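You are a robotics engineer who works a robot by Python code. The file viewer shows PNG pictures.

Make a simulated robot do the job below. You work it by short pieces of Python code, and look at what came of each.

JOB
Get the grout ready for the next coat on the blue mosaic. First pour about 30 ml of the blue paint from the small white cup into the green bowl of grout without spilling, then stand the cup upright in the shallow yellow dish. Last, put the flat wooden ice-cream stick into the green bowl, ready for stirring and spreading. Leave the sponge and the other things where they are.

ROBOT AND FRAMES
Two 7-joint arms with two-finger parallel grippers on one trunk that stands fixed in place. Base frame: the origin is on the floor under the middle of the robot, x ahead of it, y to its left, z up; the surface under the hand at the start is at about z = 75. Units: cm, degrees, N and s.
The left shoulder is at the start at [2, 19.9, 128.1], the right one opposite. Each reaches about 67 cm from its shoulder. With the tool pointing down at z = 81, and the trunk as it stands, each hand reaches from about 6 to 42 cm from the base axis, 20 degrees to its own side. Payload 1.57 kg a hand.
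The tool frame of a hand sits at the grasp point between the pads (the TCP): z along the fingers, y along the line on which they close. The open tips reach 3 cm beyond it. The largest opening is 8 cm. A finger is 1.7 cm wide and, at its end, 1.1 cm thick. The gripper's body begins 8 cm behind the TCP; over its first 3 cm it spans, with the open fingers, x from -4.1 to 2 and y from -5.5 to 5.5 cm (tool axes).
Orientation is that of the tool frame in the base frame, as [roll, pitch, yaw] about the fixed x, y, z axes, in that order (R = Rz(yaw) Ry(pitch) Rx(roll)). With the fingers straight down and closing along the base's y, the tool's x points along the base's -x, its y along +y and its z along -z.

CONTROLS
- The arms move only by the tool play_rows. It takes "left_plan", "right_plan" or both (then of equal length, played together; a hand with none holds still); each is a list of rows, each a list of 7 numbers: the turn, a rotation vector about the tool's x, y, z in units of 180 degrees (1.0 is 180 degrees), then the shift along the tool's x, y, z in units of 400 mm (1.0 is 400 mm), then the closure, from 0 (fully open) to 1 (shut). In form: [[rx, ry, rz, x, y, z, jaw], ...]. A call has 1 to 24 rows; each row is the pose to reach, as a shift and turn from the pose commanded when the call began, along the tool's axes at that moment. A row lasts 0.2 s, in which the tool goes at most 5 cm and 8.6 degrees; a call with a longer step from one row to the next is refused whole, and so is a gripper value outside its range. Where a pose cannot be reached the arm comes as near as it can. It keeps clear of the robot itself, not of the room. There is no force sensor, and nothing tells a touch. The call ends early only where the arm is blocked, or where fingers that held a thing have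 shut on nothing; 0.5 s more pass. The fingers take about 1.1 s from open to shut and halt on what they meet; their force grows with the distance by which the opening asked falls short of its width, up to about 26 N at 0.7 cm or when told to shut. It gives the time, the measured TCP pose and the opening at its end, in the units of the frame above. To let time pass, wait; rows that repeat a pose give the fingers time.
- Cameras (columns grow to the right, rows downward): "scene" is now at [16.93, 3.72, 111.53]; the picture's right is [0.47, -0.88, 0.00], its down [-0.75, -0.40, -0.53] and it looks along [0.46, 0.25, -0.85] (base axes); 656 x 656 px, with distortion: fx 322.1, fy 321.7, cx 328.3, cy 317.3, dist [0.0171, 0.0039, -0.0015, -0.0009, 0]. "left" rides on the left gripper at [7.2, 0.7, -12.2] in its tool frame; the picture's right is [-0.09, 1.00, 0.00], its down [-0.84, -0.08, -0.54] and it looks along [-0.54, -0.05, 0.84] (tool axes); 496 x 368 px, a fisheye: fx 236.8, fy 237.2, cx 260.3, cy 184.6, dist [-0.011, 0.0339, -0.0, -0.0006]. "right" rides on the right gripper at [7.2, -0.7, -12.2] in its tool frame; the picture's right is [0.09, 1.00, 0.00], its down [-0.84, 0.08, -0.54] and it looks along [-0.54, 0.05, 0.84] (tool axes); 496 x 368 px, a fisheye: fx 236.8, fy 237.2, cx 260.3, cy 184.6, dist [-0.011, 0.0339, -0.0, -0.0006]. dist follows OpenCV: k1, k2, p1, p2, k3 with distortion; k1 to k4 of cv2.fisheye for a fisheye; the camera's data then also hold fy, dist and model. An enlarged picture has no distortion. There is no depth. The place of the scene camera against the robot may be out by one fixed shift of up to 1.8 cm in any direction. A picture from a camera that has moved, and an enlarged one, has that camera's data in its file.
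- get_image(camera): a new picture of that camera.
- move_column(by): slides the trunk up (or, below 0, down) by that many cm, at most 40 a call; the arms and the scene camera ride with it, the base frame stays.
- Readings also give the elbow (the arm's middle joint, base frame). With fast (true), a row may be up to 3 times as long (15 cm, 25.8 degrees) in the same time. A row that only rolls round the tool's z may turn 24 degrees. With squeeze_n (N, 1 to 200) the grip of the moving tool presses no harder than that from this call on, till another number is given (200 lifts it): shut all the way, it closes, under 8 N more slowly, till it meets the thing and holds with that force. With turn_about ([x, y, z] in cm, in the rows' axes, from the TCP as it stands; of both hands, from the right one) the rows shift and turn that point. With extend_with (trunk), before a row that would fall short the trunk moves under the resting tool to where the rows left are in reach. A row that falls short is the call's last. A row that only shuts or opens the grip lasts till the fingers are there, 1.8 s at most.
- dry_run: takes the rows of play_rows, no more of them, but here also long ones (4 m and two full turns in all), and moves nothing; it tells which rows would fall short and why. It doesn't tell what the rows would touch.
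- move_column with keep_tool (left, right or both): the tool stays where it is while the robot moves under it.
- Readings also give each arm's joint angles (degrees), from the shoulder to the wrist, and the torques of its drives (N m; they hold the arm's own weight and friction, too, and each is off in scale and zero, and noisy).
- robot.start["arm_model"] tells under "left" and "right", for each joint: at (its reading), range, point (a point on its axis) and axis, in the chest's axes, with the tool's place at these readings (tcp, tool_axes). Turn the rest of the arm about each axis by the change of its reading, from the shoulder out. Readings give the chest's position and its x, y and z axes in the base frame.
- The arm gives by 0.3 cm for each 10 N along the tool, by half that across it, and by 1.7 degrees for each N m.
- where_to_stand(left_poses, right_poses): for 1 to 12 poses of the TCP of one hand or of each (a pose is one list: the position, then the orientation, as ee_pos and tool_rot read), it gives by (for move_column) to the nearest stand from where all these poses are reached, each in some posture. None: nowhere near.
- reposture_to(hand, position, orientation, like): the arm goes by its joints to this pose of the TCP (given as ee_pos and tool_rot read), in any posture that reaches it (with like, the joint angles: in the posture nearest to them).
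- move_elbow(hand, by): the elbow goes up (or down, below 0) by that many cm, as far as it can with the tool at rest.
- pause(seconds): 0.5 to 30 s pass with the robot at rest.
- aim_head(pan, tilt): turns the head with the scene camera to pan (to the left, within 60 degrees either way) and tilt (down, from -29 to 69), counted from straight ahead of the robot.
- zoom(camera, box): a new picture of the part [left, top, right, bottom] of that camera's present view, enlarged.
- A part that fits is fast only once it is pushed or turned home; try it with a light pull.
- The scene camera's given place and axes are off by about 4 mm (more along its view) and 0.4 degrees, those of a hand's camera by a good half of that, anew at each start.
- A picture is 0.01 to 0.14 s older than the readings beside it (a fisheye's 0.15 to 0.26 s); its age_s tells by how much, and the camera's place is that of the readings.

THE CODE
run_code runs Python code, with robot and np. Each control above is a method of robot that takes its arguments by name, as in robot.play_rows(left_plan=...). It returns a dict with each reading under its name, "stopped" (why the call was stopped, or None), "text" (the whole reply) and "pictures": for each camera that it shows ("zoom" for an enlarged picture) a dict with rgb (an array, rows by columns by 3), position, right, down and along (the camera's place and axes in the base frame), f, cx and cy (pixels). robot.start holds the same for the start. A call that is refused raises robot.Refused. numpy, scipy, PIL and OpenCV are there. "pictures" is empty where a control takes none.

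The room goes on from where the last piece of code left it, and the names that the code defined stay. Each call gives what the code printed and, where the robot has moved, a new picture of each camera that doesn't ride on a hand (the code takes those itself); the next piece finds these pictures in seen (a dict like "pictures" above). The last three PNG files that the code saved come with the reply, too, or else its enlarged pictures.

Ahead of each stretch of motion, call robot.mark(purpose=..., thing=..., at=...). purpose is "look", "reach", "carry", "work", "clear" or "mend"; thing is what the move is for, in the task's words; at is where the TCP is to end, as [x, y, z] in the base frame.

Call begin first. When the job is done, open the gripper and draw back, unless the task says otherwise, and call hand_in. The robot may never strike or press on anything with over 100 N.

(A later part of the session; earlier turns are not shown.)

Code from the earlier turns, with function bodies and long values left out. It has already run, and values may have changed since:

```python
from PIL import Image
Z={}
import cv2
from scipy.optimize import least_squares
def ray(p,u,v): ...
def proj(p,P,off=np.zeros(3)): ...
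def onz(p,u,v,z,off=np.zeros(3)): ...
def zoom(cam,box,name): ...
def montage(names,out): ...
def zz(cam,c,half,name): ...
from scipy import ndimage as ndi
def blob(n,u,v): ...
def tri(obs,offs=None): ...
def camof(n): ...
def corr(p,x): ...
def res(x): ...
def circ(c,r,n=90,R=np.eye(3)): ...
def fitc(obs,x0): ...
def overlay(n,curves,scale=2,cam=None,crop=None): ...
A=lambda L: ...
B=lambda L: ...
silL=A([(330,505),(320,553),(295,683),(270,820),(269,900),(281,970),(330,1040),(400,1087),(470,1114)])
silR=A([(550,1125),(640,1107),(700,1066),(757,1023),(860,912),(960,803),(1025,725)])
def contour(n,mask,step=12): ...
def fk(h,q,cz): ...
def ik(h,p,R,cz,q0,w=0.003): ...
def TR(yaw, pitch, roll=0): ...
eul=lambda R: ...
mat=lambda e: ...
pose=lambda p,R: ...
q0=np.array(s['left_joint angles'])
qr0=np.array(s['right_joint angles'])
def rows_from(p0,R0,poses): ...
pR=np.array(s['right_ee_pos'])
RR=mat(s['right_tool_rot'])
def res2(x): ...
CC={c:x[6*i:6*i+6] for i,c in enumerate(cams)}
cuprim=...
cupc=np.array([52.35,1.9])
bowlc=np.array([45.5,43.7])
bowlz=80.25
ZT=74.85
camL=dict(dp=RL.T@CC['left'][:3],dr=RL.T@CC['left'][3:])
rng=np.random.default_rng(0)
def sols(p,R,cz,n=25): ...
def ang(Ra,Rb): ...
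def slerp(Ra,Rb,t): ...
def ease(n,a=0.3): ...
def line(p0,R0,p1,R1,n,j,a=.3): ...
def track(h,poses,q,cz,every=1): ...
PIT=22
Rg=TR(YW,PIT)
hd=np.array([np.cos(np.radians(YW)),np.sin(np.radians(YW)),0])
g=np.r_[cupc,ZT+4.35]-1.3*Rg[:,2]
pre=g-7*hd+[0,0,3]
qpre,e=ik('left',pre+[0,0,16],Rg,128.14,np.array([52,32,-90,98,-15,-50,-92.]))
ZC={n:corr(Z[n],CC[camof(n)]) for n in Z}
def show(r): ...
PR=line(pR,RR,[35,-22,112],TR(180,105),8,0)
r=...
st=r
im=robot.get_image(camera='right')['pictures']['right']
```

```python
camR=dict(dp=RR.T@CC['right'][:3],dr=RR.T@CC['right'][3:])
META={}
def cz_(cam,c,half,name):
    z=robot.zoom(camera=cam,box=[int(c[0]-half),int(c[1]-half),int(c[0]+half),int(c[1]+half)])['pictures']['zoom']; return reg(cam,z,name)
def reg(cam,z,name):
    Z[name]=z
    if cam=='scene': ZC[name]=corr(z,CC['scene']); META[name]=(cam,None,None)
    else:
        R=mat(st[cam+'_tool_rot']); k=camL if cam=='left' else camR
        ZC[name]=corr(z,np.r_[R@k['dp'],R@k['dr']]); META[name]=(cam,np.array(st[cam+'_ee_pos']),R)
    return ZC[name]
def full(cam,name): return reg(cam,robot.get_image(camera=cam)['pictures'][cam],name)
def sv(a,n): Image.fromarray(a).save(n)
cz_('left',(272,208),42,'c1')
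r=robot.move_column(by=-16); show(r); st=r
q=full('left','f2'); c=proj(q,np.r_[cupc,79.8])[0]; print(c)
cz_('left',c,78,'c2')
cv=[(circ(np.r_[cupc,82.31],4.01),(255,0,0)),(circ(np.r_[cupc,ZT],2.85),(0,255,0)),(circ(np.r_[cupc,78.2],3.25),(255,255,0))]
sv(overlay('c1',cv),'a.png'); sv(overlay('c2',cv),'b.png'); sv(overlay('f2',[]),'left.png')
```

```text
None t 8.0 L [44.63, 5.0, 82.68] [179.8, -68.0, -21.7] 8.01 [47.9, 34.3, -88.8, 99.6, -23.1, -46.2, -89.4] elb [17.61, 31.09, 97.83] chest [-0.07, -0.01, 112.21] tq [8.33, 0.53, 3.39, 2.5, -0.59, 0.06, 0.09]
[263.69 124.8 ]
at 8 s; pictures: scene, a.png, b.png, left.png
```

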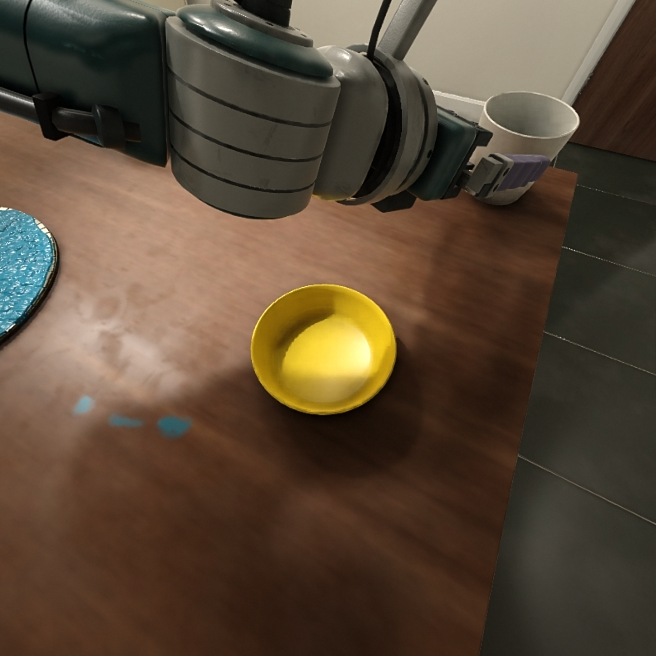

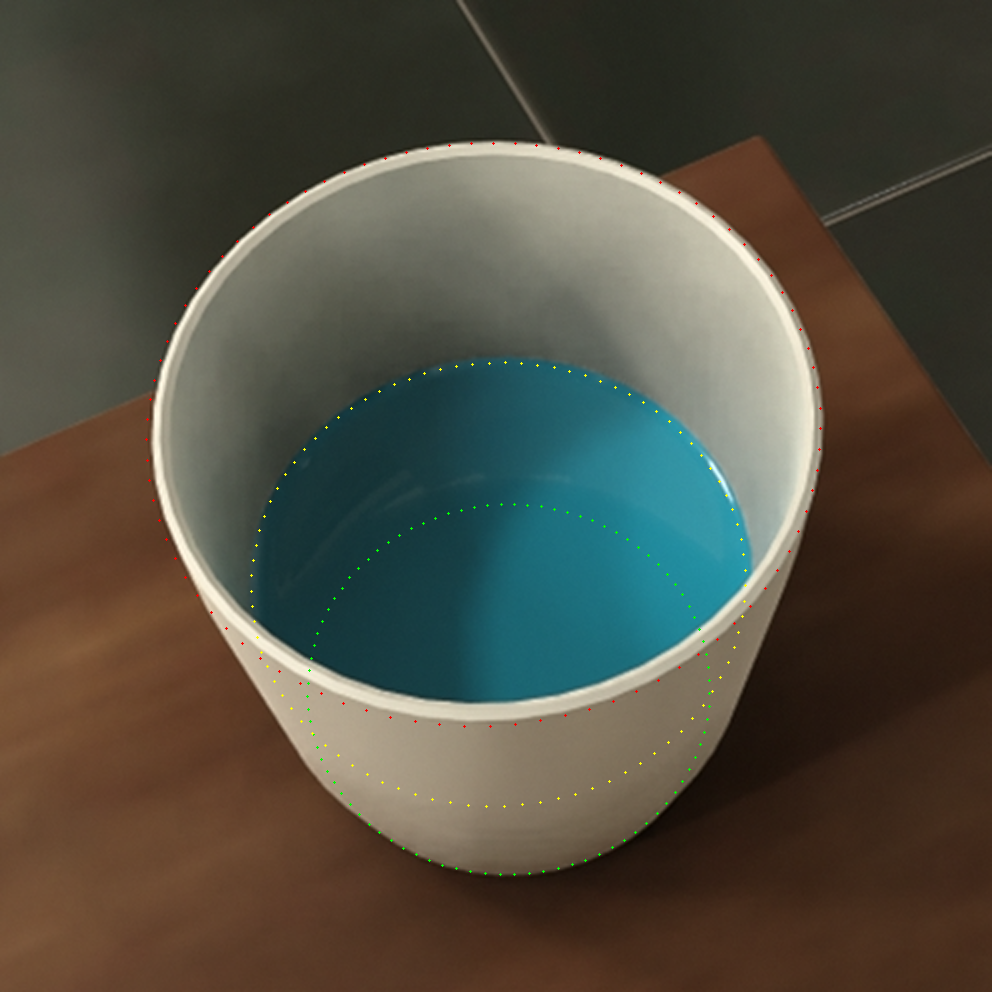

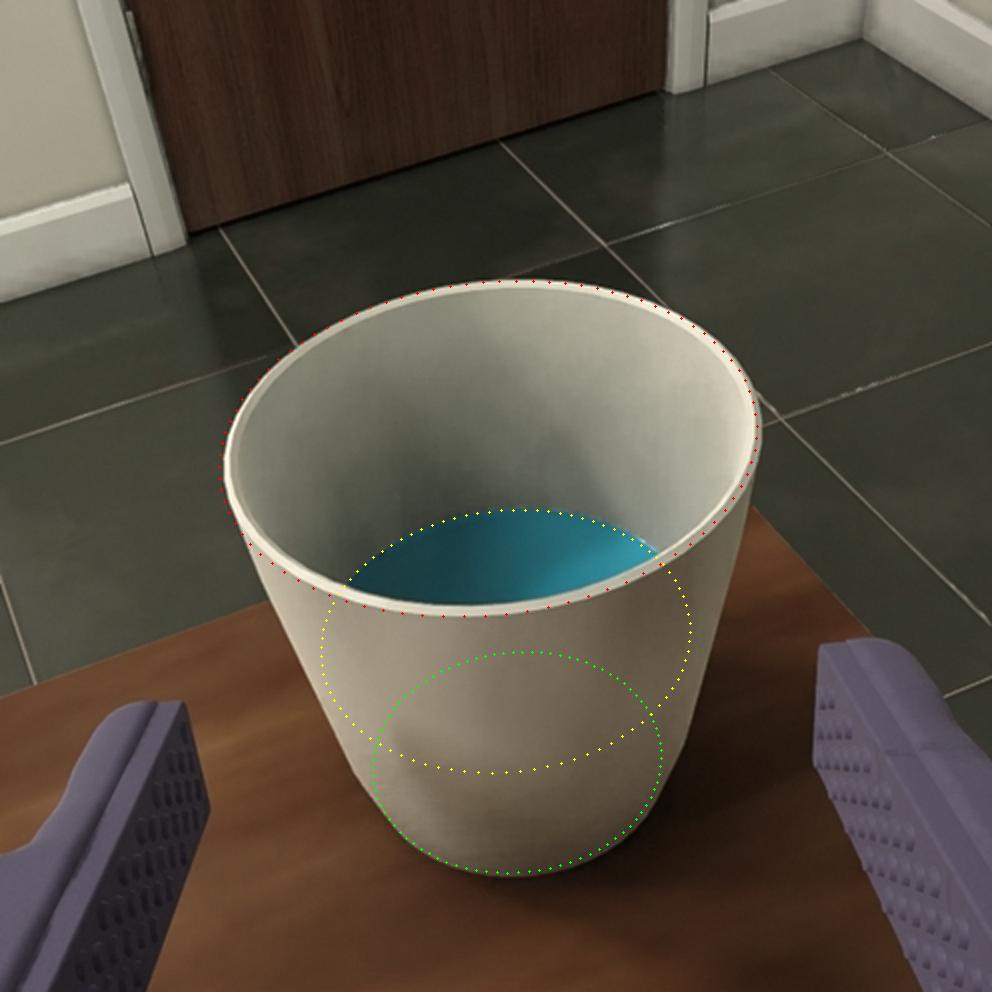

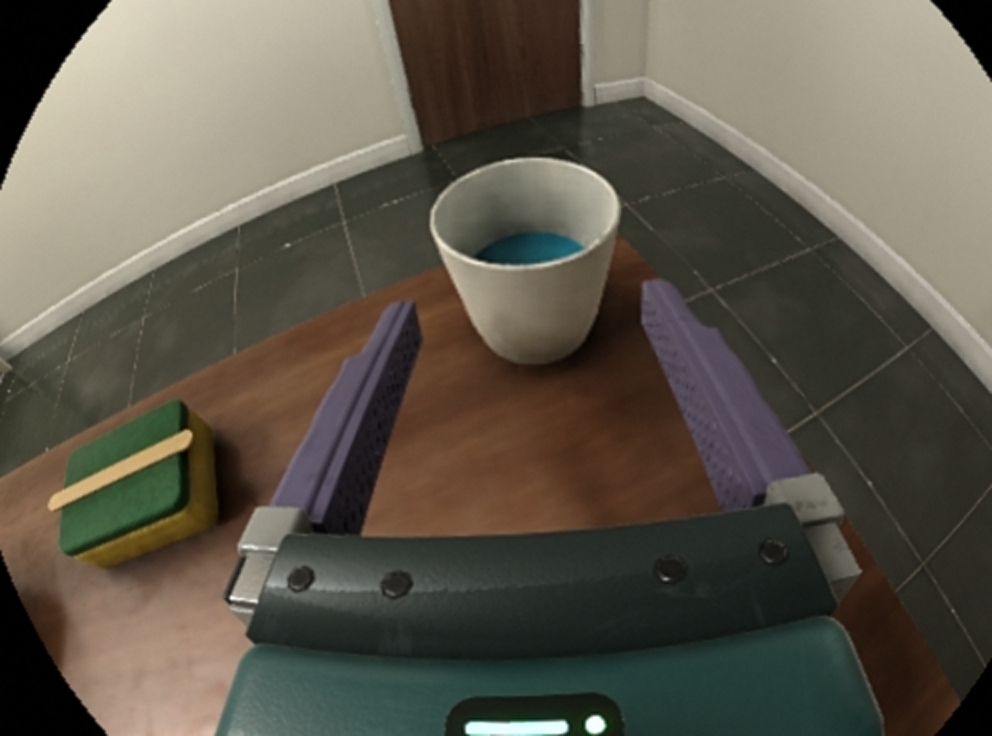

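```python
cz_('left',(68,240),52,'sp2'); cz_('scene',(324,350),85,'dish2'); cz_('scene',(130,415),70,'sspot3')
cz_('left',(263,106),52,'c2z')
q=full('right','fr2'); c=proj(q,np.r_[cupc,79])[0]; print(c); cz_('right',c,40,'rc2')
rim2={'c1':A([(152,440),(196,292),(325,180),(495,140.5),(662,176),(782,290),(824,415),(779,570),(640,688),(480,721),(320,689),(200,592)]),
      'c2':A([(223,465),(272,366),(390,298),(525,279),(660,304),(735,358),(762,425),(720,528),(600,594),(460,616),(330,595),(250,541)])}
print(fitc(rim2,[52,2,82,4]),fitc({**rim2,**cuprim},[52,2,82,4]))
a=Z['c1']['rgb'].astype(float); b=ndi.gaussian_filter(a[...,1],1.2); b=b/ndi.gaussian_filter(a[...,1],10)
sv(cv2.resize(np.clip((b-1)*1200+128,0,255).astype(np.uint8),None,fx=2,fy=2),'a.png')
sv(np.hstack([overlay('c2z',[]),overlay('rc2',[])]),'b.png'); sv(np.hstack([cv2.resize(Z['sp2']['rgb'],(992,992)),cv2.resize(Z['dish2']['rgb'],(992,992))]),'m1.png')
```

```text
[334.85 192.42]
(array([52.36,  1.84, 82.3 ,  4.03]), np.float64(0.030690642022535713)) (array([52.32,  1.87, 82.34,  4.01]), np.float64(0.04130234856761299))
at 8 s; pictures: a.png, b.png, m1.png
```

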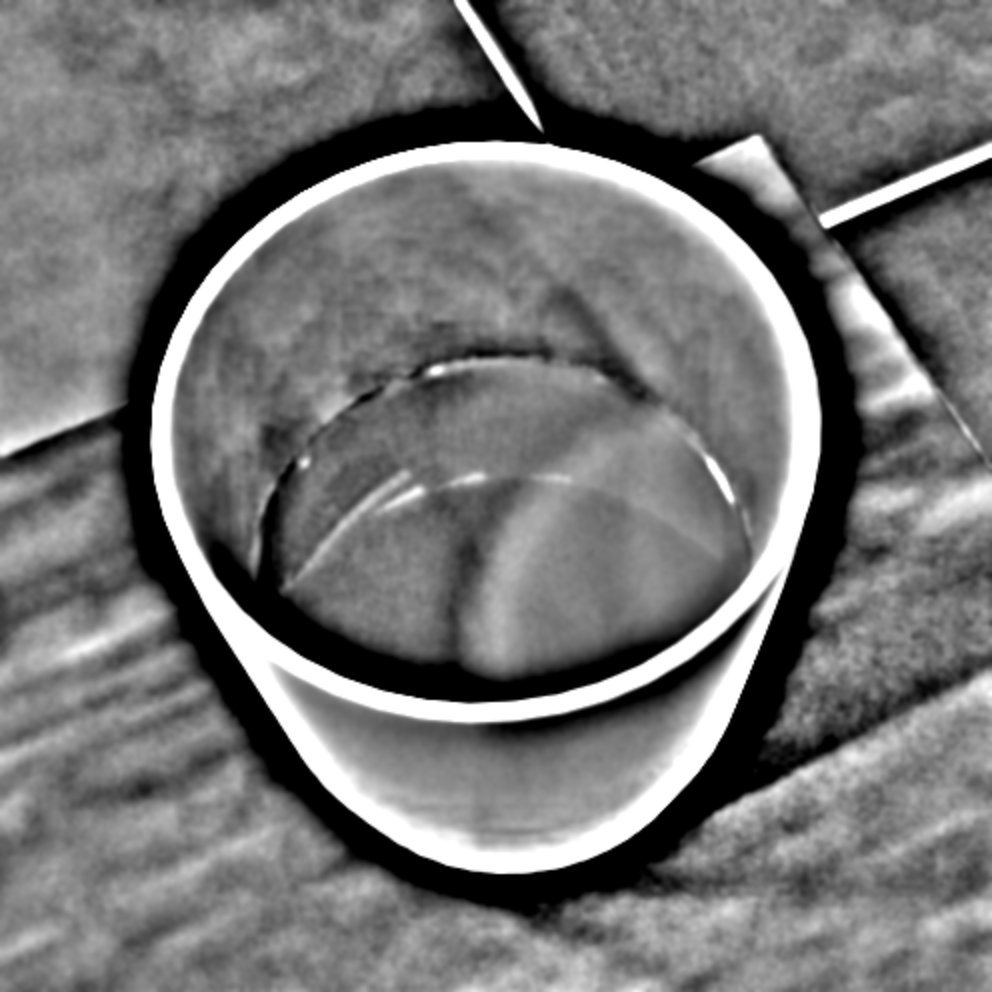

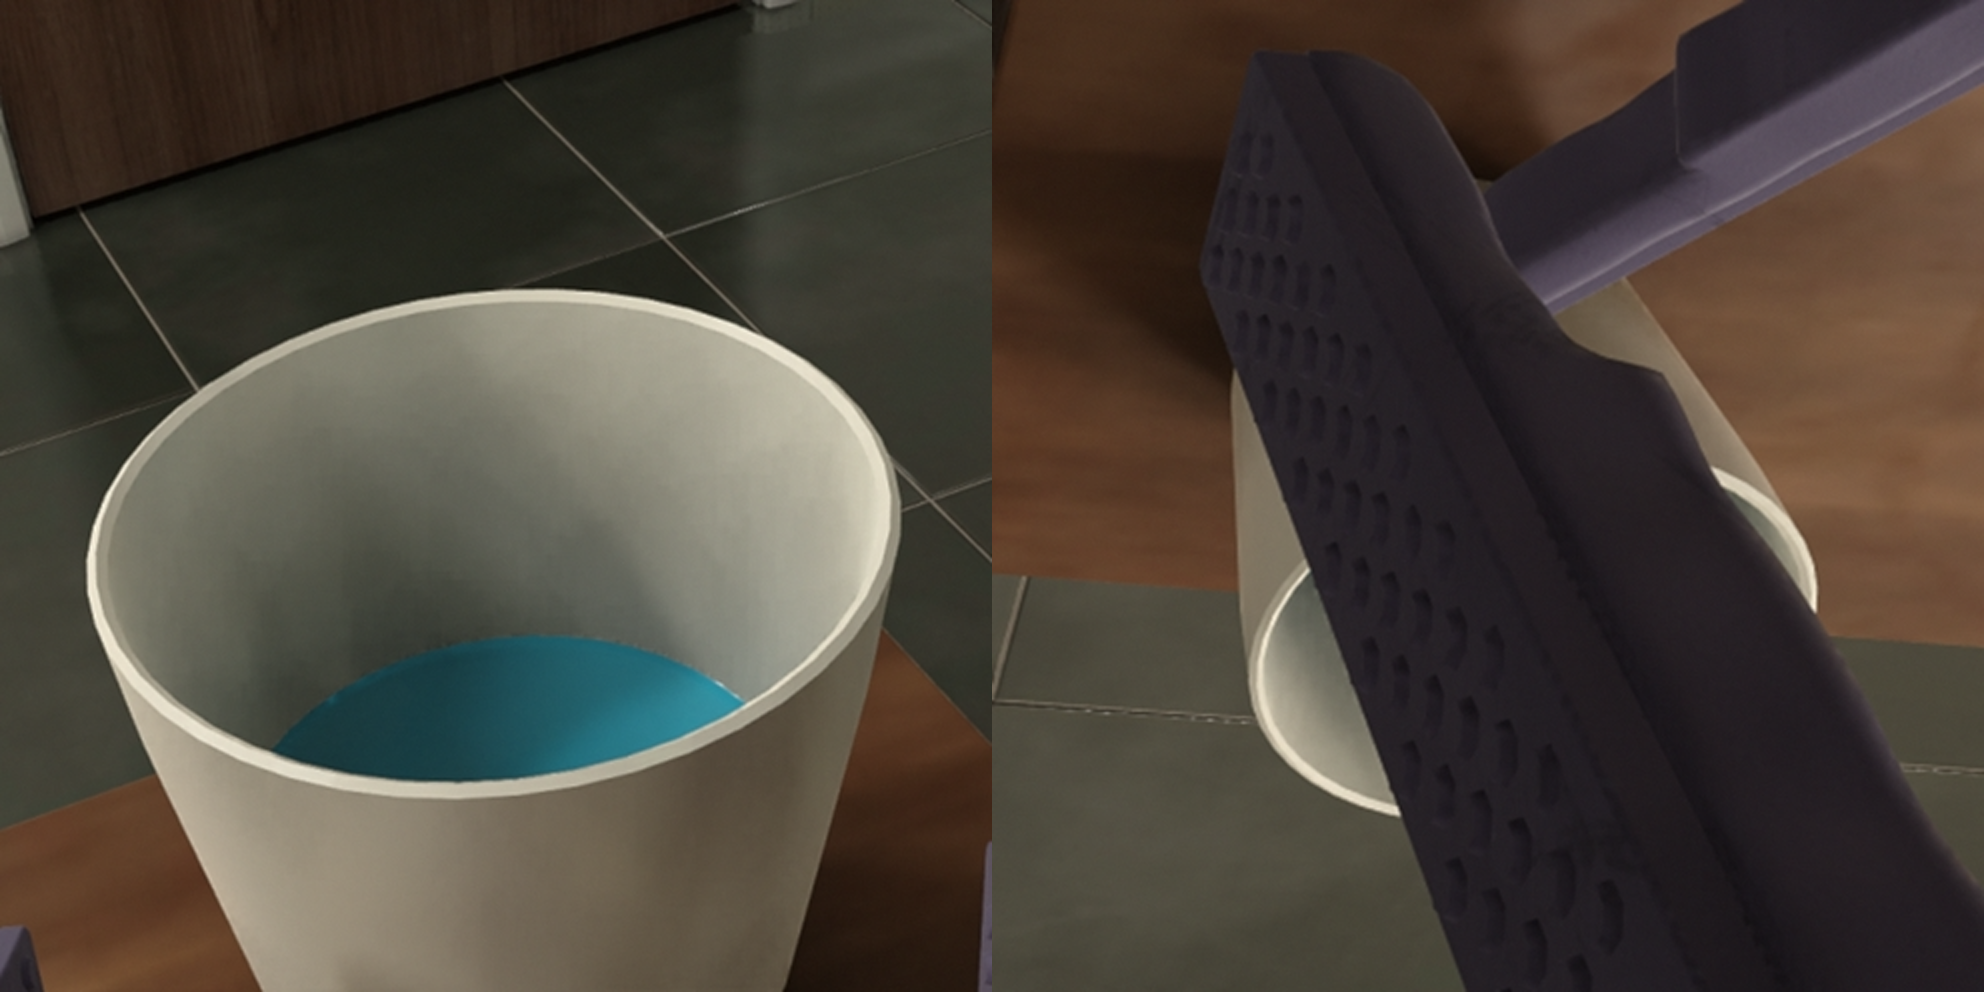

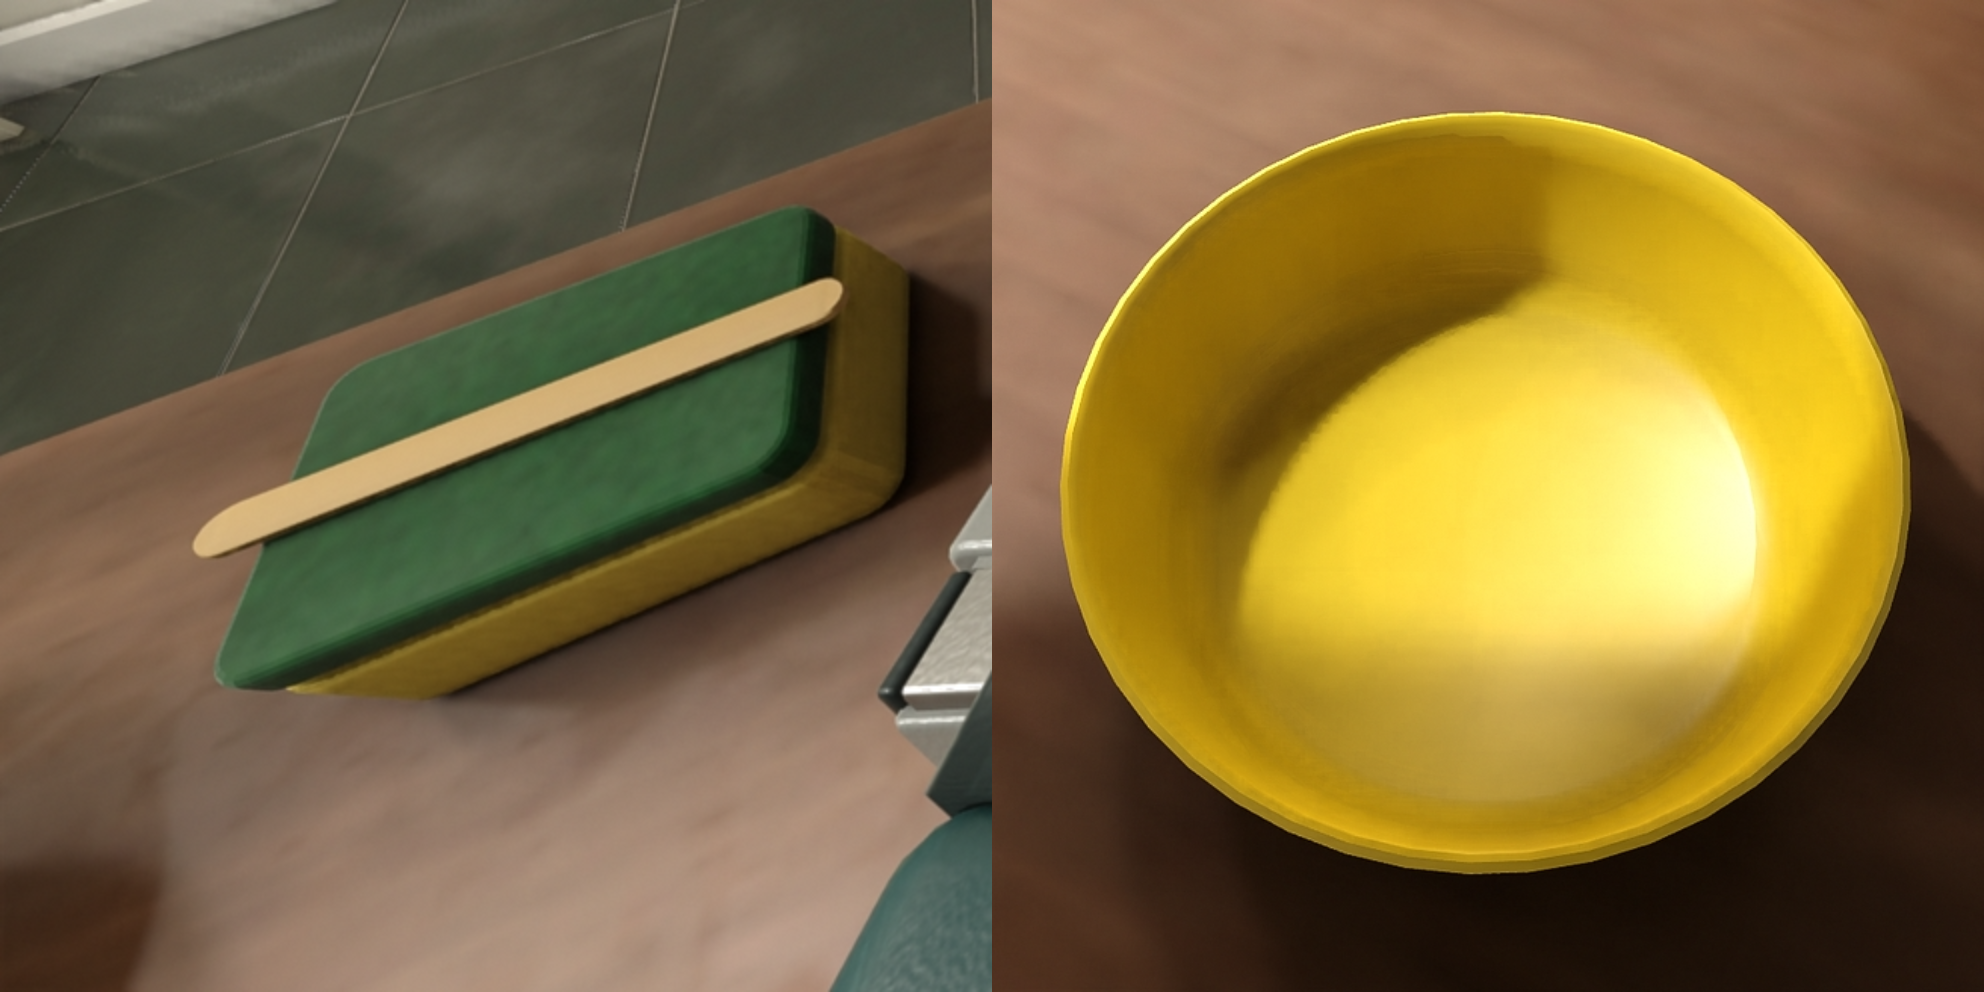

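```python
def liqpts(n,thr=None,step=4):
    a=ndi.gaussian_filter(Z[n]['rgb'].astype(float),(.7,.7,0)); k=(a[...,2]-a[...,0])/(a[...,2]+a[...,0]+1)
    return np.array(contour(n,ndi.binary_opening(k>(thr or .2),iterations=2),step))
def rays(q,uv):
    uv=np.array(uv); d=np.outer((uv[:,0]-q['cx'])/q['f'],q['right'])+np.outer((uv[:,1]-q['cy'])/q['f'],q['down'])+q['along']; return d/np.linalg.norm(d,axis=1)[:,None]
def onplane(q,uv,p,n):
    d=rays(q,uv); t=((np.array(p)-q['position'])@n)/(d@n); return q['position']+d*t[:,None]
rim2['c2z']=A([(86,570),(120,468),(200,392),(350,316),(540,288),(700,310),(830,378),(901,510),(850,647),(740,734),(600,783),(460,799),(300,779),(160,708)])
inner=A([(107,570),(540,302),(878,512),(460,782)])
allrim={**rim2,**cuprim}; up=np.array([0,0,1.]); CV={}
for n,L in allrim.items():
    f=lambda x:np.linalg.norm(onplane(ZC[n],L,x,up)-x,axis=1)-4.0
    r=least_squares(f,[52.3,1.9,82.3]); c=r.x; CV[n]=c
    lp=liqpts(n); lp=lp[np.linalg.norm(onplane(ZC[n],lp,c,up)-c,axis=1)<3.65]
    f2=lambda x:np.linalg.norm((onplane(ZC[n],lp,c-[0,0,x[0]],up)-c)[:,:2],axis=1)-x[1]
    r2=least_squares(f2,[4,3.3],loss='soft_l1',f_scale=.02); r3=least_squares(lambda x:f2([x[0],3.27]),[4],loss='soft_l1',f_scale=.02)
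    print(n,c,np.std(r.fun).round(3),'depth,r',r2.x,np.std(r2.fun).round(3),len(lp),r3.x)
print('inner',np.linalg.norm(onplane(ZC['c2z'],inner,CV['c2z'],up)-CV['c2z'],axis=1))
def dense(L,k=8): 
    L=np.array(L); return np.vstack([np.linspace(a,b,k,endpoint=False) for a,b in zip(L[:-1],L[1:])])
ds=np.arange(0.5,7.8,.5); print(ds)
for n,L in [('cup',silL),('cup',silR),('c2',A([(232,515),(270,598),(353,772),(395,835),(440,865),(512,878)])),('c2',A([(756,470),(746,510),(686,745),(660,805),(610,853),(512,878)])),('c2z',A([(97,625),(158,772),(261,990)])),('c2z',A([(893,580),(880,627),(784,990)]))]:
    c=CV[n]; print(n,np.array([np.linalg.norm((onplane(ZC[n],dense(L),c-[0,0,d],up)-c)[:,:2],axis=1).min() for d in ds]))
```

```text
c1 [52.34  1.85 82.36] 0.018 depth,r [4.1  3.28] 0.025 85 [4.09]
c2 [52.17  1.9  82.44] 0.026 depth,r [4.08 3.24] 0.017 39 [4.11]
c2z [52.2   1.86 82.39] 0.024 depth,r [4.13 3.29] 0.019 57 [4.1]
cup [52.37  1.91 82.29] 0.042 depth,r [4.19 3.32] 0.02 59 [4.14]
rcup [52.18  1.86 82.59] 0.002 depth,r [4.12 3.26] 0.023 56 [4.14]
inner [3.8  3.74 3.76 3.78]
[0.5 1.  1.5 2.  2.5 3.  3.5 4.  4.5 5.  5.5 6.  6.5 7.  7.5]
cup [4.06 3.94 3.88 3.82 3.75 3.69 3.62 3.55 3.48 3.41 3.34 3.27 3.16 3.03 2.86]
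cup [4.01 3.96 3.91 3.85 3.79 3.72 3.65 3.59 3.51 3.45 3.38 3.31 3.18 3.05 2.89]
c2 [3.95 3.89 3.84 3.78 3.72 3.65 3.59 3.53 3.46 3.39 3.33 3.26 3.15 3.04 2.81]
c2 [3.94 3.88 3.82 3.77 3.71 3.66 3.59 3.53 3.48 3.41 3.35 3.3  3.19 3.08 2.74]
c2z [3.94 3.9  3.86 3.81 3.74 3.68 3.62 3.56 3.5  3.44 3.43 3.49 3.62 3.8  4.03]
c2z [3.94 3.88 3.82 3.75 3.69 3.63 3.57 3.5  3.44 3.39 3.31 3.28 3.32 3.42 3.57]
at 8 s; pictures: none, as the robot has not moved
```

```python
_,pm,Rm=META['c2z']; ct=Rm.T@((CV['c2z']+CV['c2'])/2-pm); print(ct, pre+Rg@ct)
_,pm1,Rm1=META['c1']; print(pre+[0,0,16]+Rg@Rm1.T@(CV['c1']-pm1))
cupc=np.array([52.30,1.85])
cmd=[pre.copy(),Rg.copy(),0.]
def dry(poses): 
    t=robot.dry_run(left_plan=rows_from(cmd[0],cmd[1],poses))['text']; return t
def play(poses,**k):
    global st
    r=robot.play_rows(left_plan=rows_from(cmd[0],cmd[1],poses),**k); st=r; show(r)
    if r['stopped'] is None and 'short' not in r['text']: cmd[:]=[np.array(poses[-1][0],float),poses[-1][1],poses[-1][2]]
    else:
        print(r['text']); cmd[:]=[np.array(r['left_ee_pos']),mat(r['left_tool_rot']),poses[-1][2]]; raise RuntimeError('stopped')
    print(' err',np.array(r['left_ee_pos'])-cmd[0],round(ang(cmd[1],mat(r['left_tool_rot'])),2)); return r
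def bez(P,t):
    P=[np.array(p,float) for p in P]
    while len(P)>1: P=[a*(1-t)+b*t for a,b in zip(P[:-1],P[1:])]
    return P[0]
g=np.r_[cupc,ZT+4.35]-1.3*Rg[:,2]
P=[(bez([pre,g-4*hd,g],t),Rg,0) for t in ease(8)]
d=dry(P); print(d)
if d=='every row is in reach':
    robot.mark(purpose='reach',thing='small white cup',at=[float(v) for v in g])
    play(P)
    q=full('left','f3'); cz_('left',(265,160),100,'c3')
    cv=[(circ(np.r_[cupc,82.36],4.0),(255,0,0)),(circ(np.r_[cupc,82.36-4.11],3.28),(255,255,0))]
    sv(overlay('c3',cv),'a.png')
```

```text
[2.81 0.08 7.68] [52.29  1.84 82.42]
[52.36  1.81 82.44]
every row is in reach
None t 9.8 L [51.32, 2.3, 79.79] [179.7, -68.0, -21.6] 8.01 [49.6, 18.0, -86.3, 67.9, -27.0, -30.9, -83.8] elb [20.05, 24.98, 97.17] chest [-0.07, -0.01, 112.21] tq [10.78, -1.08, 2.92, 2.4, -0.28, -0.17, 0.02]
 err [ 0.14 -0.    0.1 ] 0.17
at 10 s; pictures: scene, a.png
```

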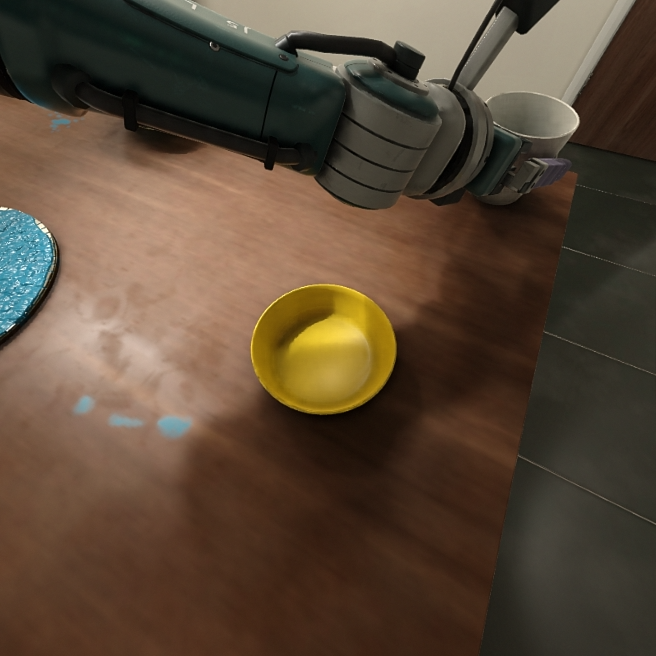

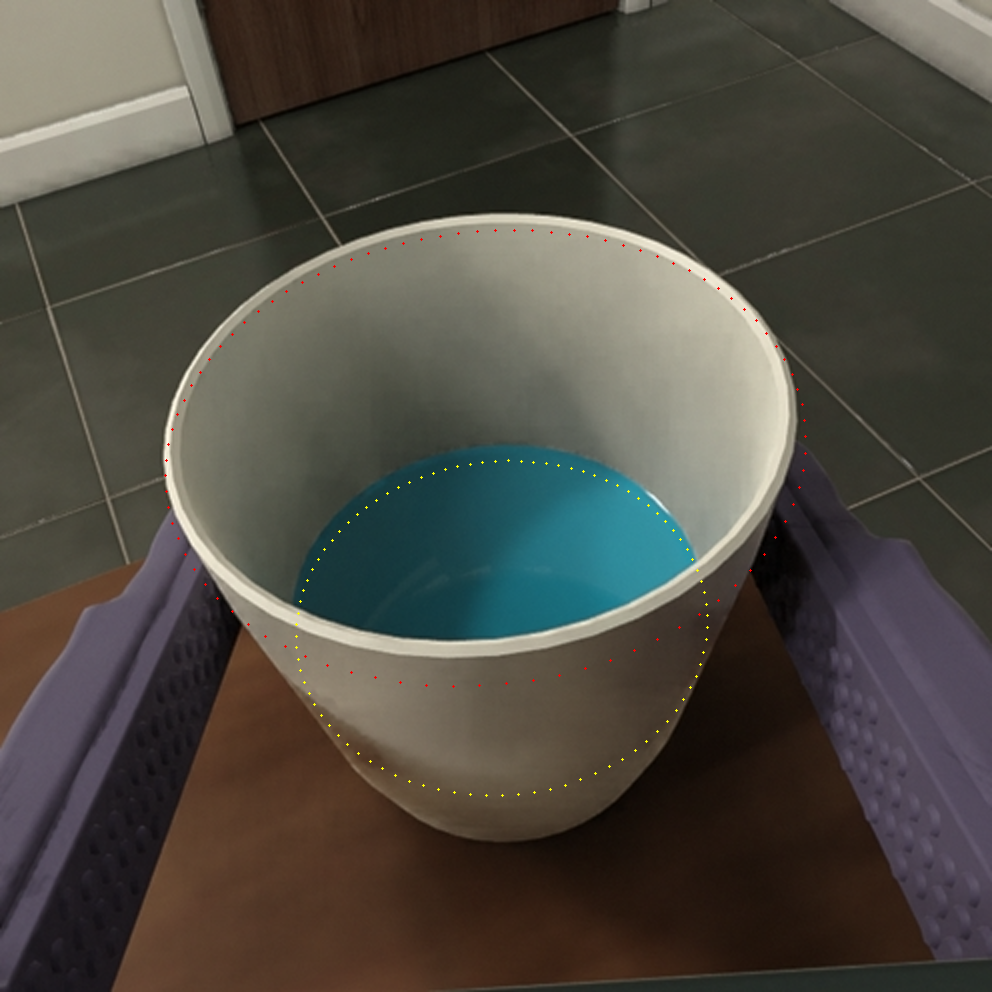

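```python
L3=A([(164,452),(200,343),(265,287),(340,246),(500,213),(650,238),(722,275),(797,412),(755,530),(660,603),(560,642),(440,658),(320,636),(220,577)])
r=least_squares(lambda x:np.linalg.norm(onplane(ZC['c3'],L3,x,up)-x,axis=1)-4.0,[52.3,1.9,82.3]); c=r.x; CV['c3']=c
_,pm,Rm=META['c3']; ct=Rm.T@(c-pm); print(c,np.std(r.fun),ct,Rm.T@(c-[0,0,3.15]-pm))
if abs(ct[1])<.25:
    P=[(g,Rg,1.0)]
    play(P,squeeze_n=16)
    cz_('left',(265,160),100,'c4'); sv(overlay('c4',[]),'a.png')
    q=full('right','fr'); cz_('right',proj(q,np.r_[cupc,79])[0],45,'rc4'); sv(overlay('rc4',[]),'b.png')
```

```text
[52.61  1.78 82.45] 0.022115754846379492 [2.99 0.01 0.29] [0.06 0.01 1.47]
None t 10.8 L [51.31, 2.29, 79.81] [179.7, -68.1, -21.7] 7.22 [49.6, 18.0, -86.3, 67.9, -27.0, -30.9, -83.8] elb [20.09, 24.73, 97.08] chest [-0.07, -0.01, 112.21] tq [10.28, -1.06, 2.93, 2.18, -0.35, -0.16, 0.0]
 err [ 0.13 -0.01  0.12] 0.15
at 11 s; pictures: scene, a.png, b.png
```

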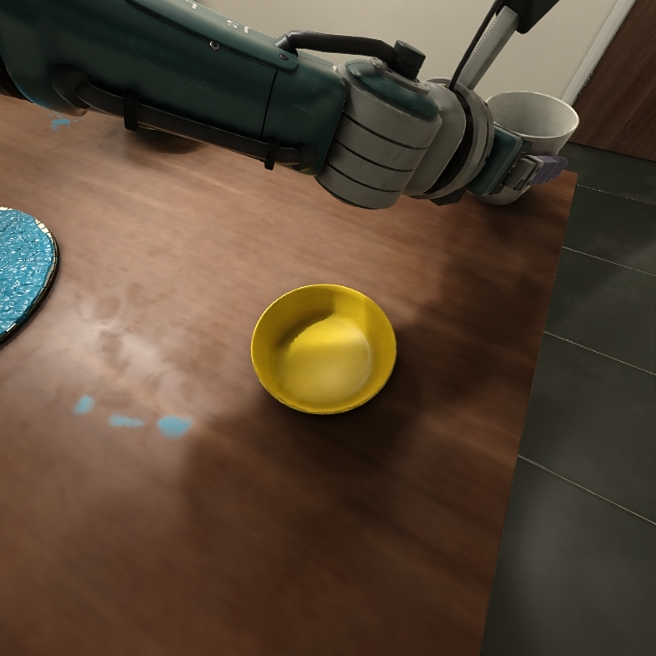

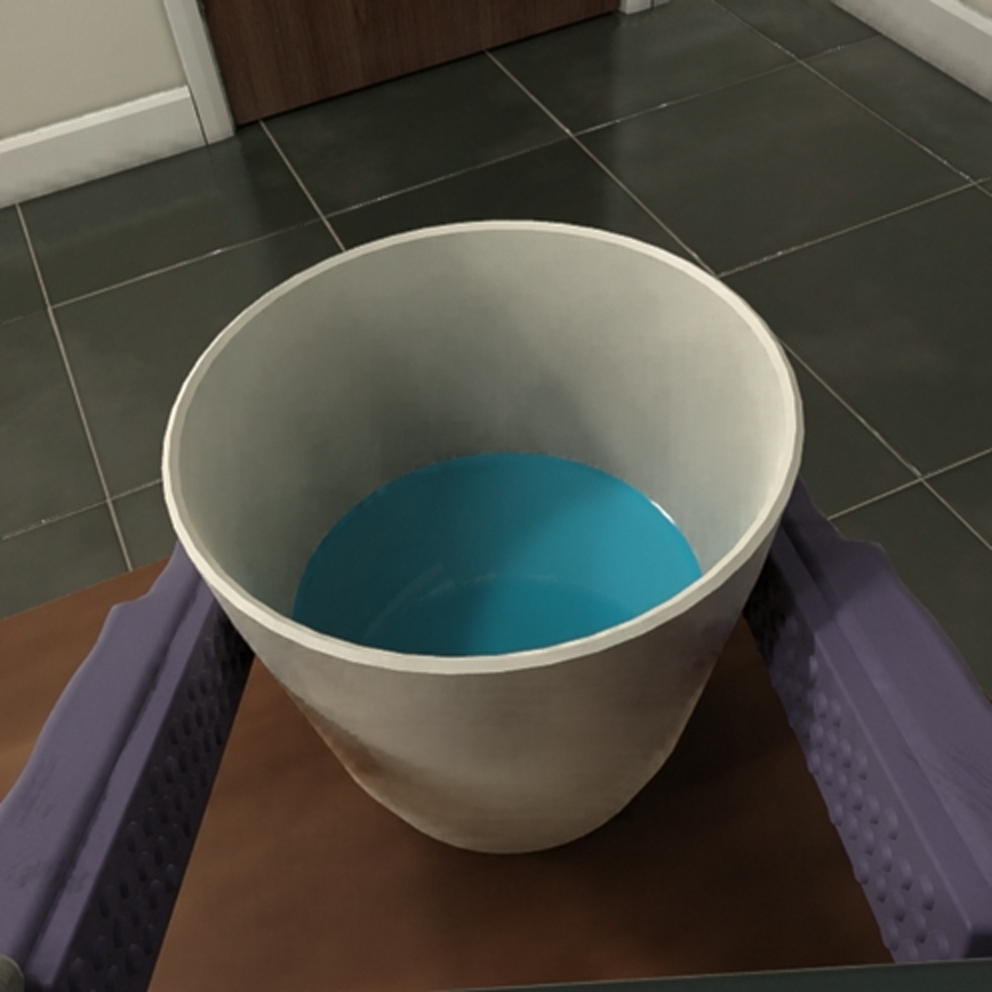

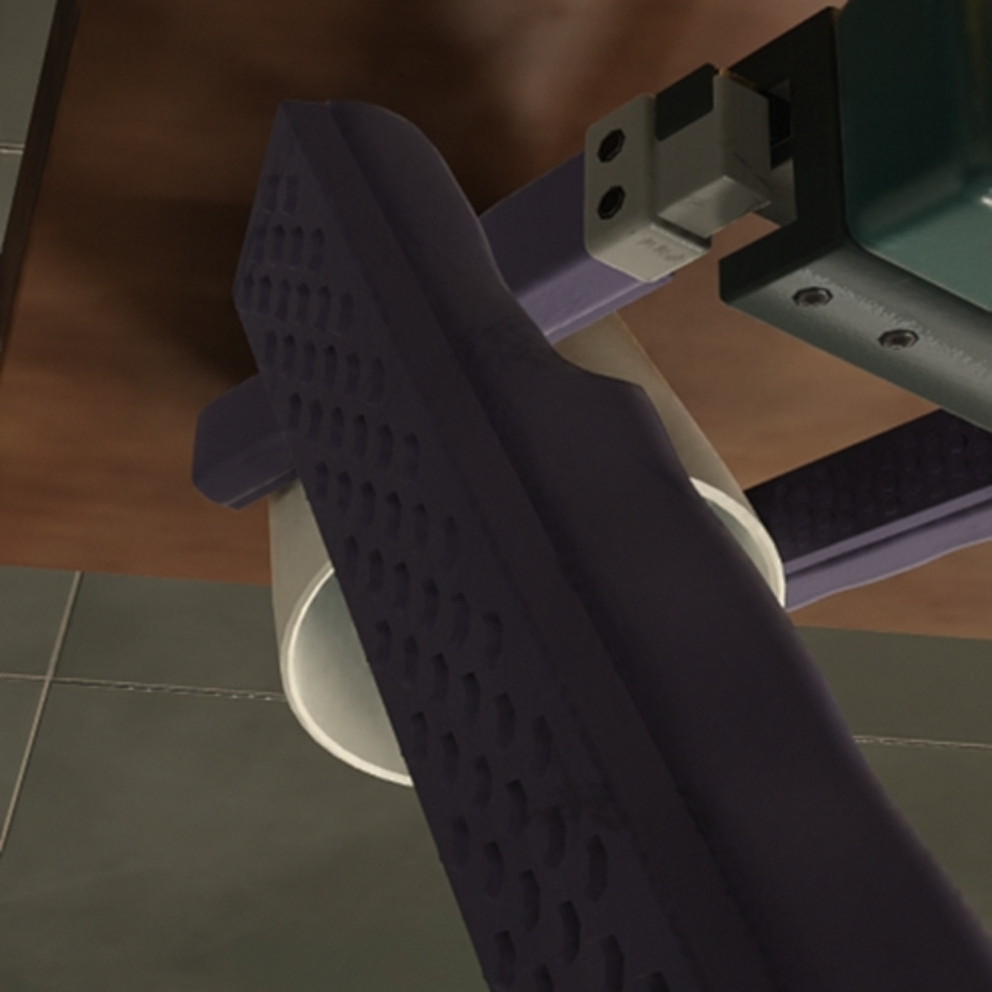

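```python
HC=7.5
ro=lambda d:np.interp(d,[0,6.0,HC],[4.02,3.28,2.9]); ri=lambda d:ro(d)-.24
def frame(u):
    u=u/np.linalg.norm(u); y=np.array([0,1.,0]); y=y-u*(u@y); y/=np.linalg.norm(y); return np.stack([np.cross(y,u),y,u],1)
def toolcam(n):
    _,pm,Rm=META[n]; q=dict(ZC[n]); q['position']=Rm.T@(q['position']-pm)
    for k in['right','down','along']: q[k]=Rm.T@q[k]
    return q
def model_pts(q,x):
    c=x[:3]; F=frame(np.array([1,x[3],x[4]])); o=F.T@(q['position']-c); az=np.arctan2(o[1],o[0]); D=np.hypot(*o[:2]); out=[]
    t=az+np.linspace(0,2*np.pi,72,endpoint=False); dd=0.04+0.06*np.cos(t-az).clip(-.6,1)
    out.append(np.stack([4*np.cos(t),4*np.sin(t),-dd],1))
    a=np.arccos(np.clip((4.02+.1235*o[2])/D,-1,1)); d=np.linspace(3.2,5.8,10)
    for sg in(1,-1): out.append(np.stack([ro(d)*np.cos(az+sg*a),ro(d)*np.sin(az+sg*a),-d],1))
    t=az+np.linspace(-.55,.55,14); out.append(np.stack([2.9*np.cos(t),2.9*np.sin(t),-HC+0*t],1))
    UV=[proj(q,P@F.T+c) for P in out]; N=[np.gradient(u,axis=0)[:,::-1]*[1,-1] for u in UV]
    UV=np.vstack(UV);N=np.vstack(N);N/=np.linalg.norm(N,axis=1)[:,None]; m=UV[:72].mean(0); N*=np.sign(((UV-m)*N).sum(1))[:,None]
    return UV,N
def fitcup(n,x0,wins=(8,4,2.5)):
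    q=toolcam(n); im=ndi.gaussian_filter(q['rgb'].astype(float).mean(2),.6); x=np.array(x0,float)
    for w in wins:
        UV,N=model_pts(q,x); ss=np.arange(-w,w+.01,.25); PP=UV[:,None]+ss[None,:,None]*N[:,None]
        I=ndi.map_coordinates(im,[PP[...,1],PP[...,0]],order=3); E=UV+ss[np.argmin(np.gradient(I,axis=1),1)][:,None]*N
        r=least_squares(lambda x:((model_pts(q,x)[0]-E)*N).sum(1),x,loss='cauchy',f_scale=max(.5,w/4)); x=r.x
    return x,np.median(np.abs(r.fun))
# inner volume grid
gs=.06; gx,gy,gd=np.meshgrid(np.arange(-3.9,3.9,gs),np.arange(-3.9,3.9,gs),np.arange(gs/2,7.15,gs),indexing='ij'); m=np.hypot(gx,gy)<ri(gd); GP=np.stack([gx[m],gy[m],-gd[m]],1)+rng.uniform(-gs/2,gs/2,(m.sum(),3))
vol=lambda n,h:(GP@n<h).sum()*gs**3
def cap(th): n=np.array([np.sin(np.radians(th)),0,np.cos(np.radians(th))]); return vol(n,-ri(0)*n[0])
def level(n,x):
    q=toolcam(n); c=x[:3]; F=frame(np.array([1,x[3],x[4]])); lp=liqpts(n,step=3)
    lp=lp[np.linalg.norm(onplane(q,lp,c,F[:,2])-c,axis=1)<3.62]
    o=F.T@(q['position']-c); D=rays(q,lp)@F; ts=np.arange(5,25,.01); PP=o+ts[None,:,None]*D[:,None]
    hit=(PP[...,2]<0)&((np.hypot(PP[...,0],PP[...,1])>ri(-PP[...,2]))|(PP[...,2]<-7.15)); X=PP[np.arange(len(lp)),hit.argmax(1)]
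    nn=F.T@META[n][2].T@up; h=X@nn; return X,nn,h
def report(n,x0,wins=(8,4,2.5)):
    x,e=fitcup(n,x0,wins); X,nn,h=level(n,x); th=np.degrees(np.arccos(nn[2]))
    print(n,np.round(x,3).tolist(),'fit',round(e,2),'tilt',round(th,2),'up',nn.round(3).tolist(),'h',np.percentile(h,[10,50,90]),'V',round(vol(nn,np.median(h)),1),'cap',round(cap(th),1))
    im=overlay(n,[])
    for u,v in model_pts(toolcam(n),x)[0]: cv2.circle(im,(int(round(2*u+.5)),int(round(2*v+.5))),1,(255,0,0),-1)
    sv(im,'a.png'); return x
x3=report('c3',[2.99,0,.29,0,-.404]); x4=report('c4',x3)
print([(t,round(cap(t),1)) for t in range(46,72,2)])
```

```text
c3 [2.997, 0.01, 0.322, 0.003, -0.395] fit 0.23 tilt 0.43 up [0.007, -0.0, 1.0] h [-4.14 -4.12 -4.1 ] V 89.0 cap 248.9
c4 [2.95, 0.024, 0.096, 0.002, -0.394] fit 0.28 tilt 0.4 up [0.007, 0.0, 1.0] h [-4.14 -4.12 -4.1 ] V 88.8 cap 249.0
[(46, np.float64(103.6)), (48, np.float64(95.1)), (50, np.float64(86.5)), (52, np.float64(78.2)), (54, np.float64(70.1)), (56, np.float64(62.4)), (58, np.float64(55.1)), (60, np.float64(48.2)), (62, np.float64(41.7)), (64, np.float64(35.6)), (66, np.float64(29.9)), (68, np.float64(24.6)), (70, np.float64(19.7))]
at 11 s; pictures: a.png
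```

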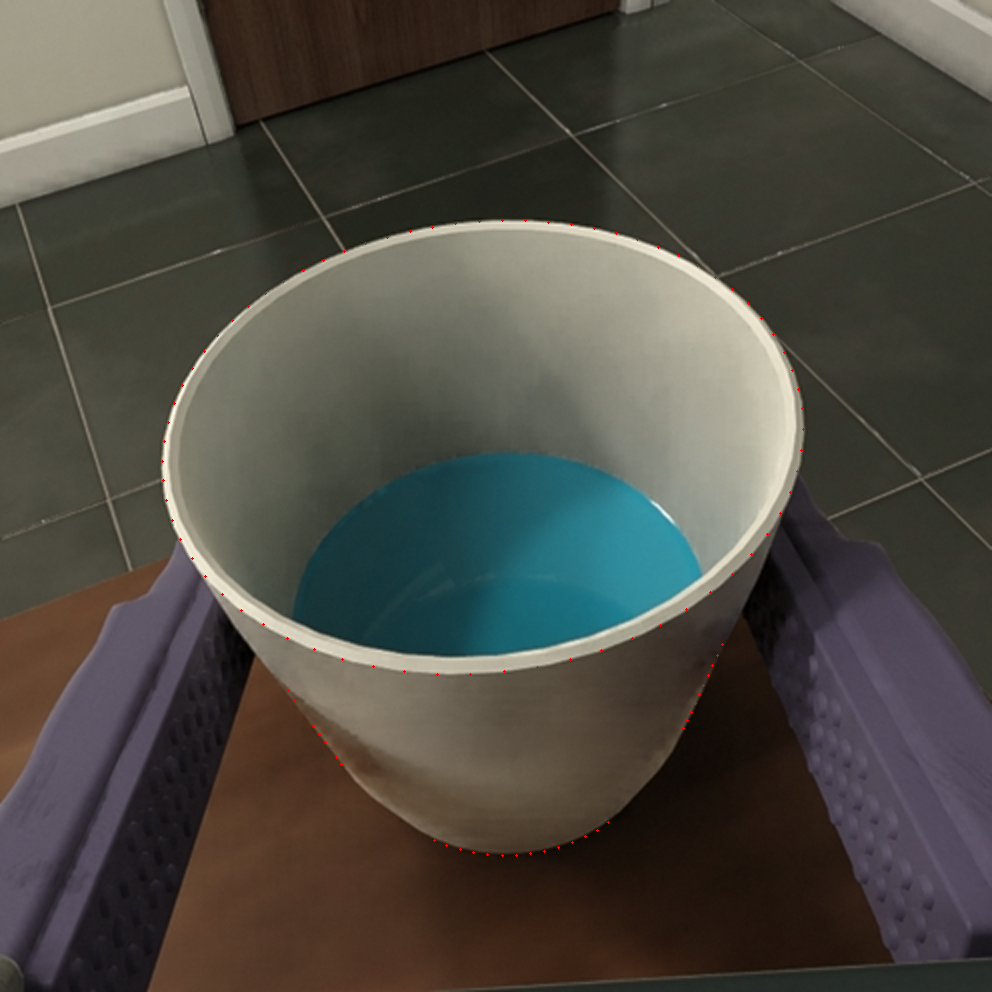

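```python
from scipy.optimize import brentq
def held_pts(x):
    F=frame(np.array([1,x[3],x[4]])); P=[circ([0,0,-d],ro(d),48) for d in np.arange(0,7.51,.25)]+[circ([0,0,-HC],r_,36) for r_ in(.7,1.4,2.1)]
    P=np.vstack(P)@F.T+x[:3]
    box=lambda a,b,c:np.stack(np.meshgrid(a,b,c),-1).reshape(-1,3)
    f1=box([-.9,0,.9],[-4.8,-3.6,3.6,4.8],np.arange(0,3.1,.5)); f2=box([-.9,0,.9],[-5.4,-3.6,3.6,5.4],np.arange(-8,.1,.5)); b=box(np.linspace(-4.1,2,7),np.linspace(-5.5,5.5,12),[-8,-11,-14])
    return np.vstack([P,f1,f2,b])
def clear(p,R,x):
    W=held_pts(x)@R.T+p; return np.hypot(np.linalg.norm(W[:,:2]-bowlc,axis=1)-5.8,W[:,2]-bowlz).min()
YB=12
def pourpose(th,x,lipz,back=1.2):
    u=frame(np.array([1,x[3],x[4]]))[:,2]
    ph=brentq(lambda a:np.degrees(np.arccos((TR(YB,PIT,a)@u)[2]))-th,2,100); R=TR(YB,PIT,ph); U=R@u
    dn=-(up-U*U[2]); dn/=np.linalg.norm(dn); hh=np.r_[U[:2],0]; hh/=np.linalg.norm(hh)
    lip=np.r_[bowlc,lipz]-back*hh
    return lip-4.0*dn-R@x[:3],R
for th,lz in [(5,89),(15,88.3),(25,87.3),(35,86.2),(46,85.2),(50,84.8),(54,84.5),(57,84.3),(60,84.2)]:
    p,R=pourpose(th,x4,lz); print(th,p,round(clear(p,R,x4),2))
pb=pourpose(46,x4,85.2)[0]; pb=np.array([pb[0]+.2,pb[1]-1.2,87.4]); Rb=TR(YB,PIT); print(pb,clear(pb,Rb,x4))
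def curve(ctrl,n,a=.3):
    T=np.linspace(0,1,400); C=np.array([bez(ctrl,t) for t in T]); L=np.r_[0,np.cumsum(np.linalg.norm(np.diff(C,axis=0),axis=1))]; e=ease(n,a)
    return [(bez(ctrl,np.interp(k*L[-1],L,T)),k) for k in e]
sm=lambda t,a=0,b=1:(lambda k:k*k*(3-2*k))(np.clip((t-a)/(b-a),0,1))
P=[(p,slerp(Rg,Rb,sm(k,.03,1)),1.) for p,k in curve([g,g+[0,0,10],[49,8,88],[46,30,88],pb],24,.3)]
track('left',P,np.array(st['left_joint angles']),112.2,3); print(min(clear(p,R,x4) for p,R,_ in P)); d=dry(P); print(d)
print(dry(P[1::2]+[(*pourpose(t,x4,l),1.) for t,l in [(15,88.3),(35,86.2),(50,84.8),(62,84.2)]]))
```

```text
5 [42.79 48.71 86.66] 1.56
15 [43.25 49.25 86.75] 1.36
25 [43.5  49.58 86.6 ] 0.81
35 [43.75 49.74 86.38] 0.73
46 [44.05 49.72 86.36] 1.24
50 [44.17 49.67 86.31] 1.33
54 [44.28 49.58 86.36] 1.48
57 [44.37 49.51 86.41] 1.42
60 [44.46 49.41 86.57] 1.33
[44.25 48.52 87.4 ] 2.328633965888654
0 [51.2  2.3 79.9] [ 50.  19. -87.  69. -26. -31. -84.] 0.0 elb [20. 25. 97.] wr [33. 10. 88.] cam [43.  5. 91.]
3 [51.1  2.7 83.1] [ 55.  23. -89.  79. -17. -36. -90.] 0.0 elb [21. 27. 99.] wr [33. 10. 91.] cam [43.  6. 94.]
6 [49.8  7.8 87.1] [ 59.  37. -89.  97. -10. -42. -93.] 0.0 elb [ 20.  32. 102.] wr [31. 14. 95.] cam [42. 10. 98.]
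9 [48.2 16.8 87.9] [ 57.  52. -87. 107. -12. -43. -89.] 0.0 elb [ 16.  37. 103.] wr [29. 21. 96.] cam [40. 18. 99.]
12 [46.9 25.9 87.9] [ 53.  65. -85. 109. -15. -42. -82.] 0.0 elb [ 12.  40. 105.] wr [27. 27. 96.] cam [38. 26. 99.]
15 [45.7 35.1 87.7] [ 50.  74. -83. 105. -19. -37. -73.] 0.0 elb [  9.  42. 107.] wr [26. 33. 96.] cam [37. 34. 99.]
18 [44.8 43.2 87.6] [ 47.  79. -81.  95. -26. -28. -62.] 0.0 elb [  7.  43. 108.] wr [26. 40. 95.] cam [36. 41. 99.]
21 [44.3 47.7 87.4] [ 44.  80. -78.  86. -38. -20. -49.] 0.0 elb [  7.  43. 108.] wr [25. 44. 95.] cam [36. 45. 99.]
23 [44.3 48.5 87.4] [ 43.  80. -77.  83. -42. -18. -45.] 0.0 elb [  7.  43. 108.] wr [25. 44. 95.] cam [36. 46. 99.]
2.3286339658886526
every row is in reach
every row is in reach
at 11 s; pictures: scene
```

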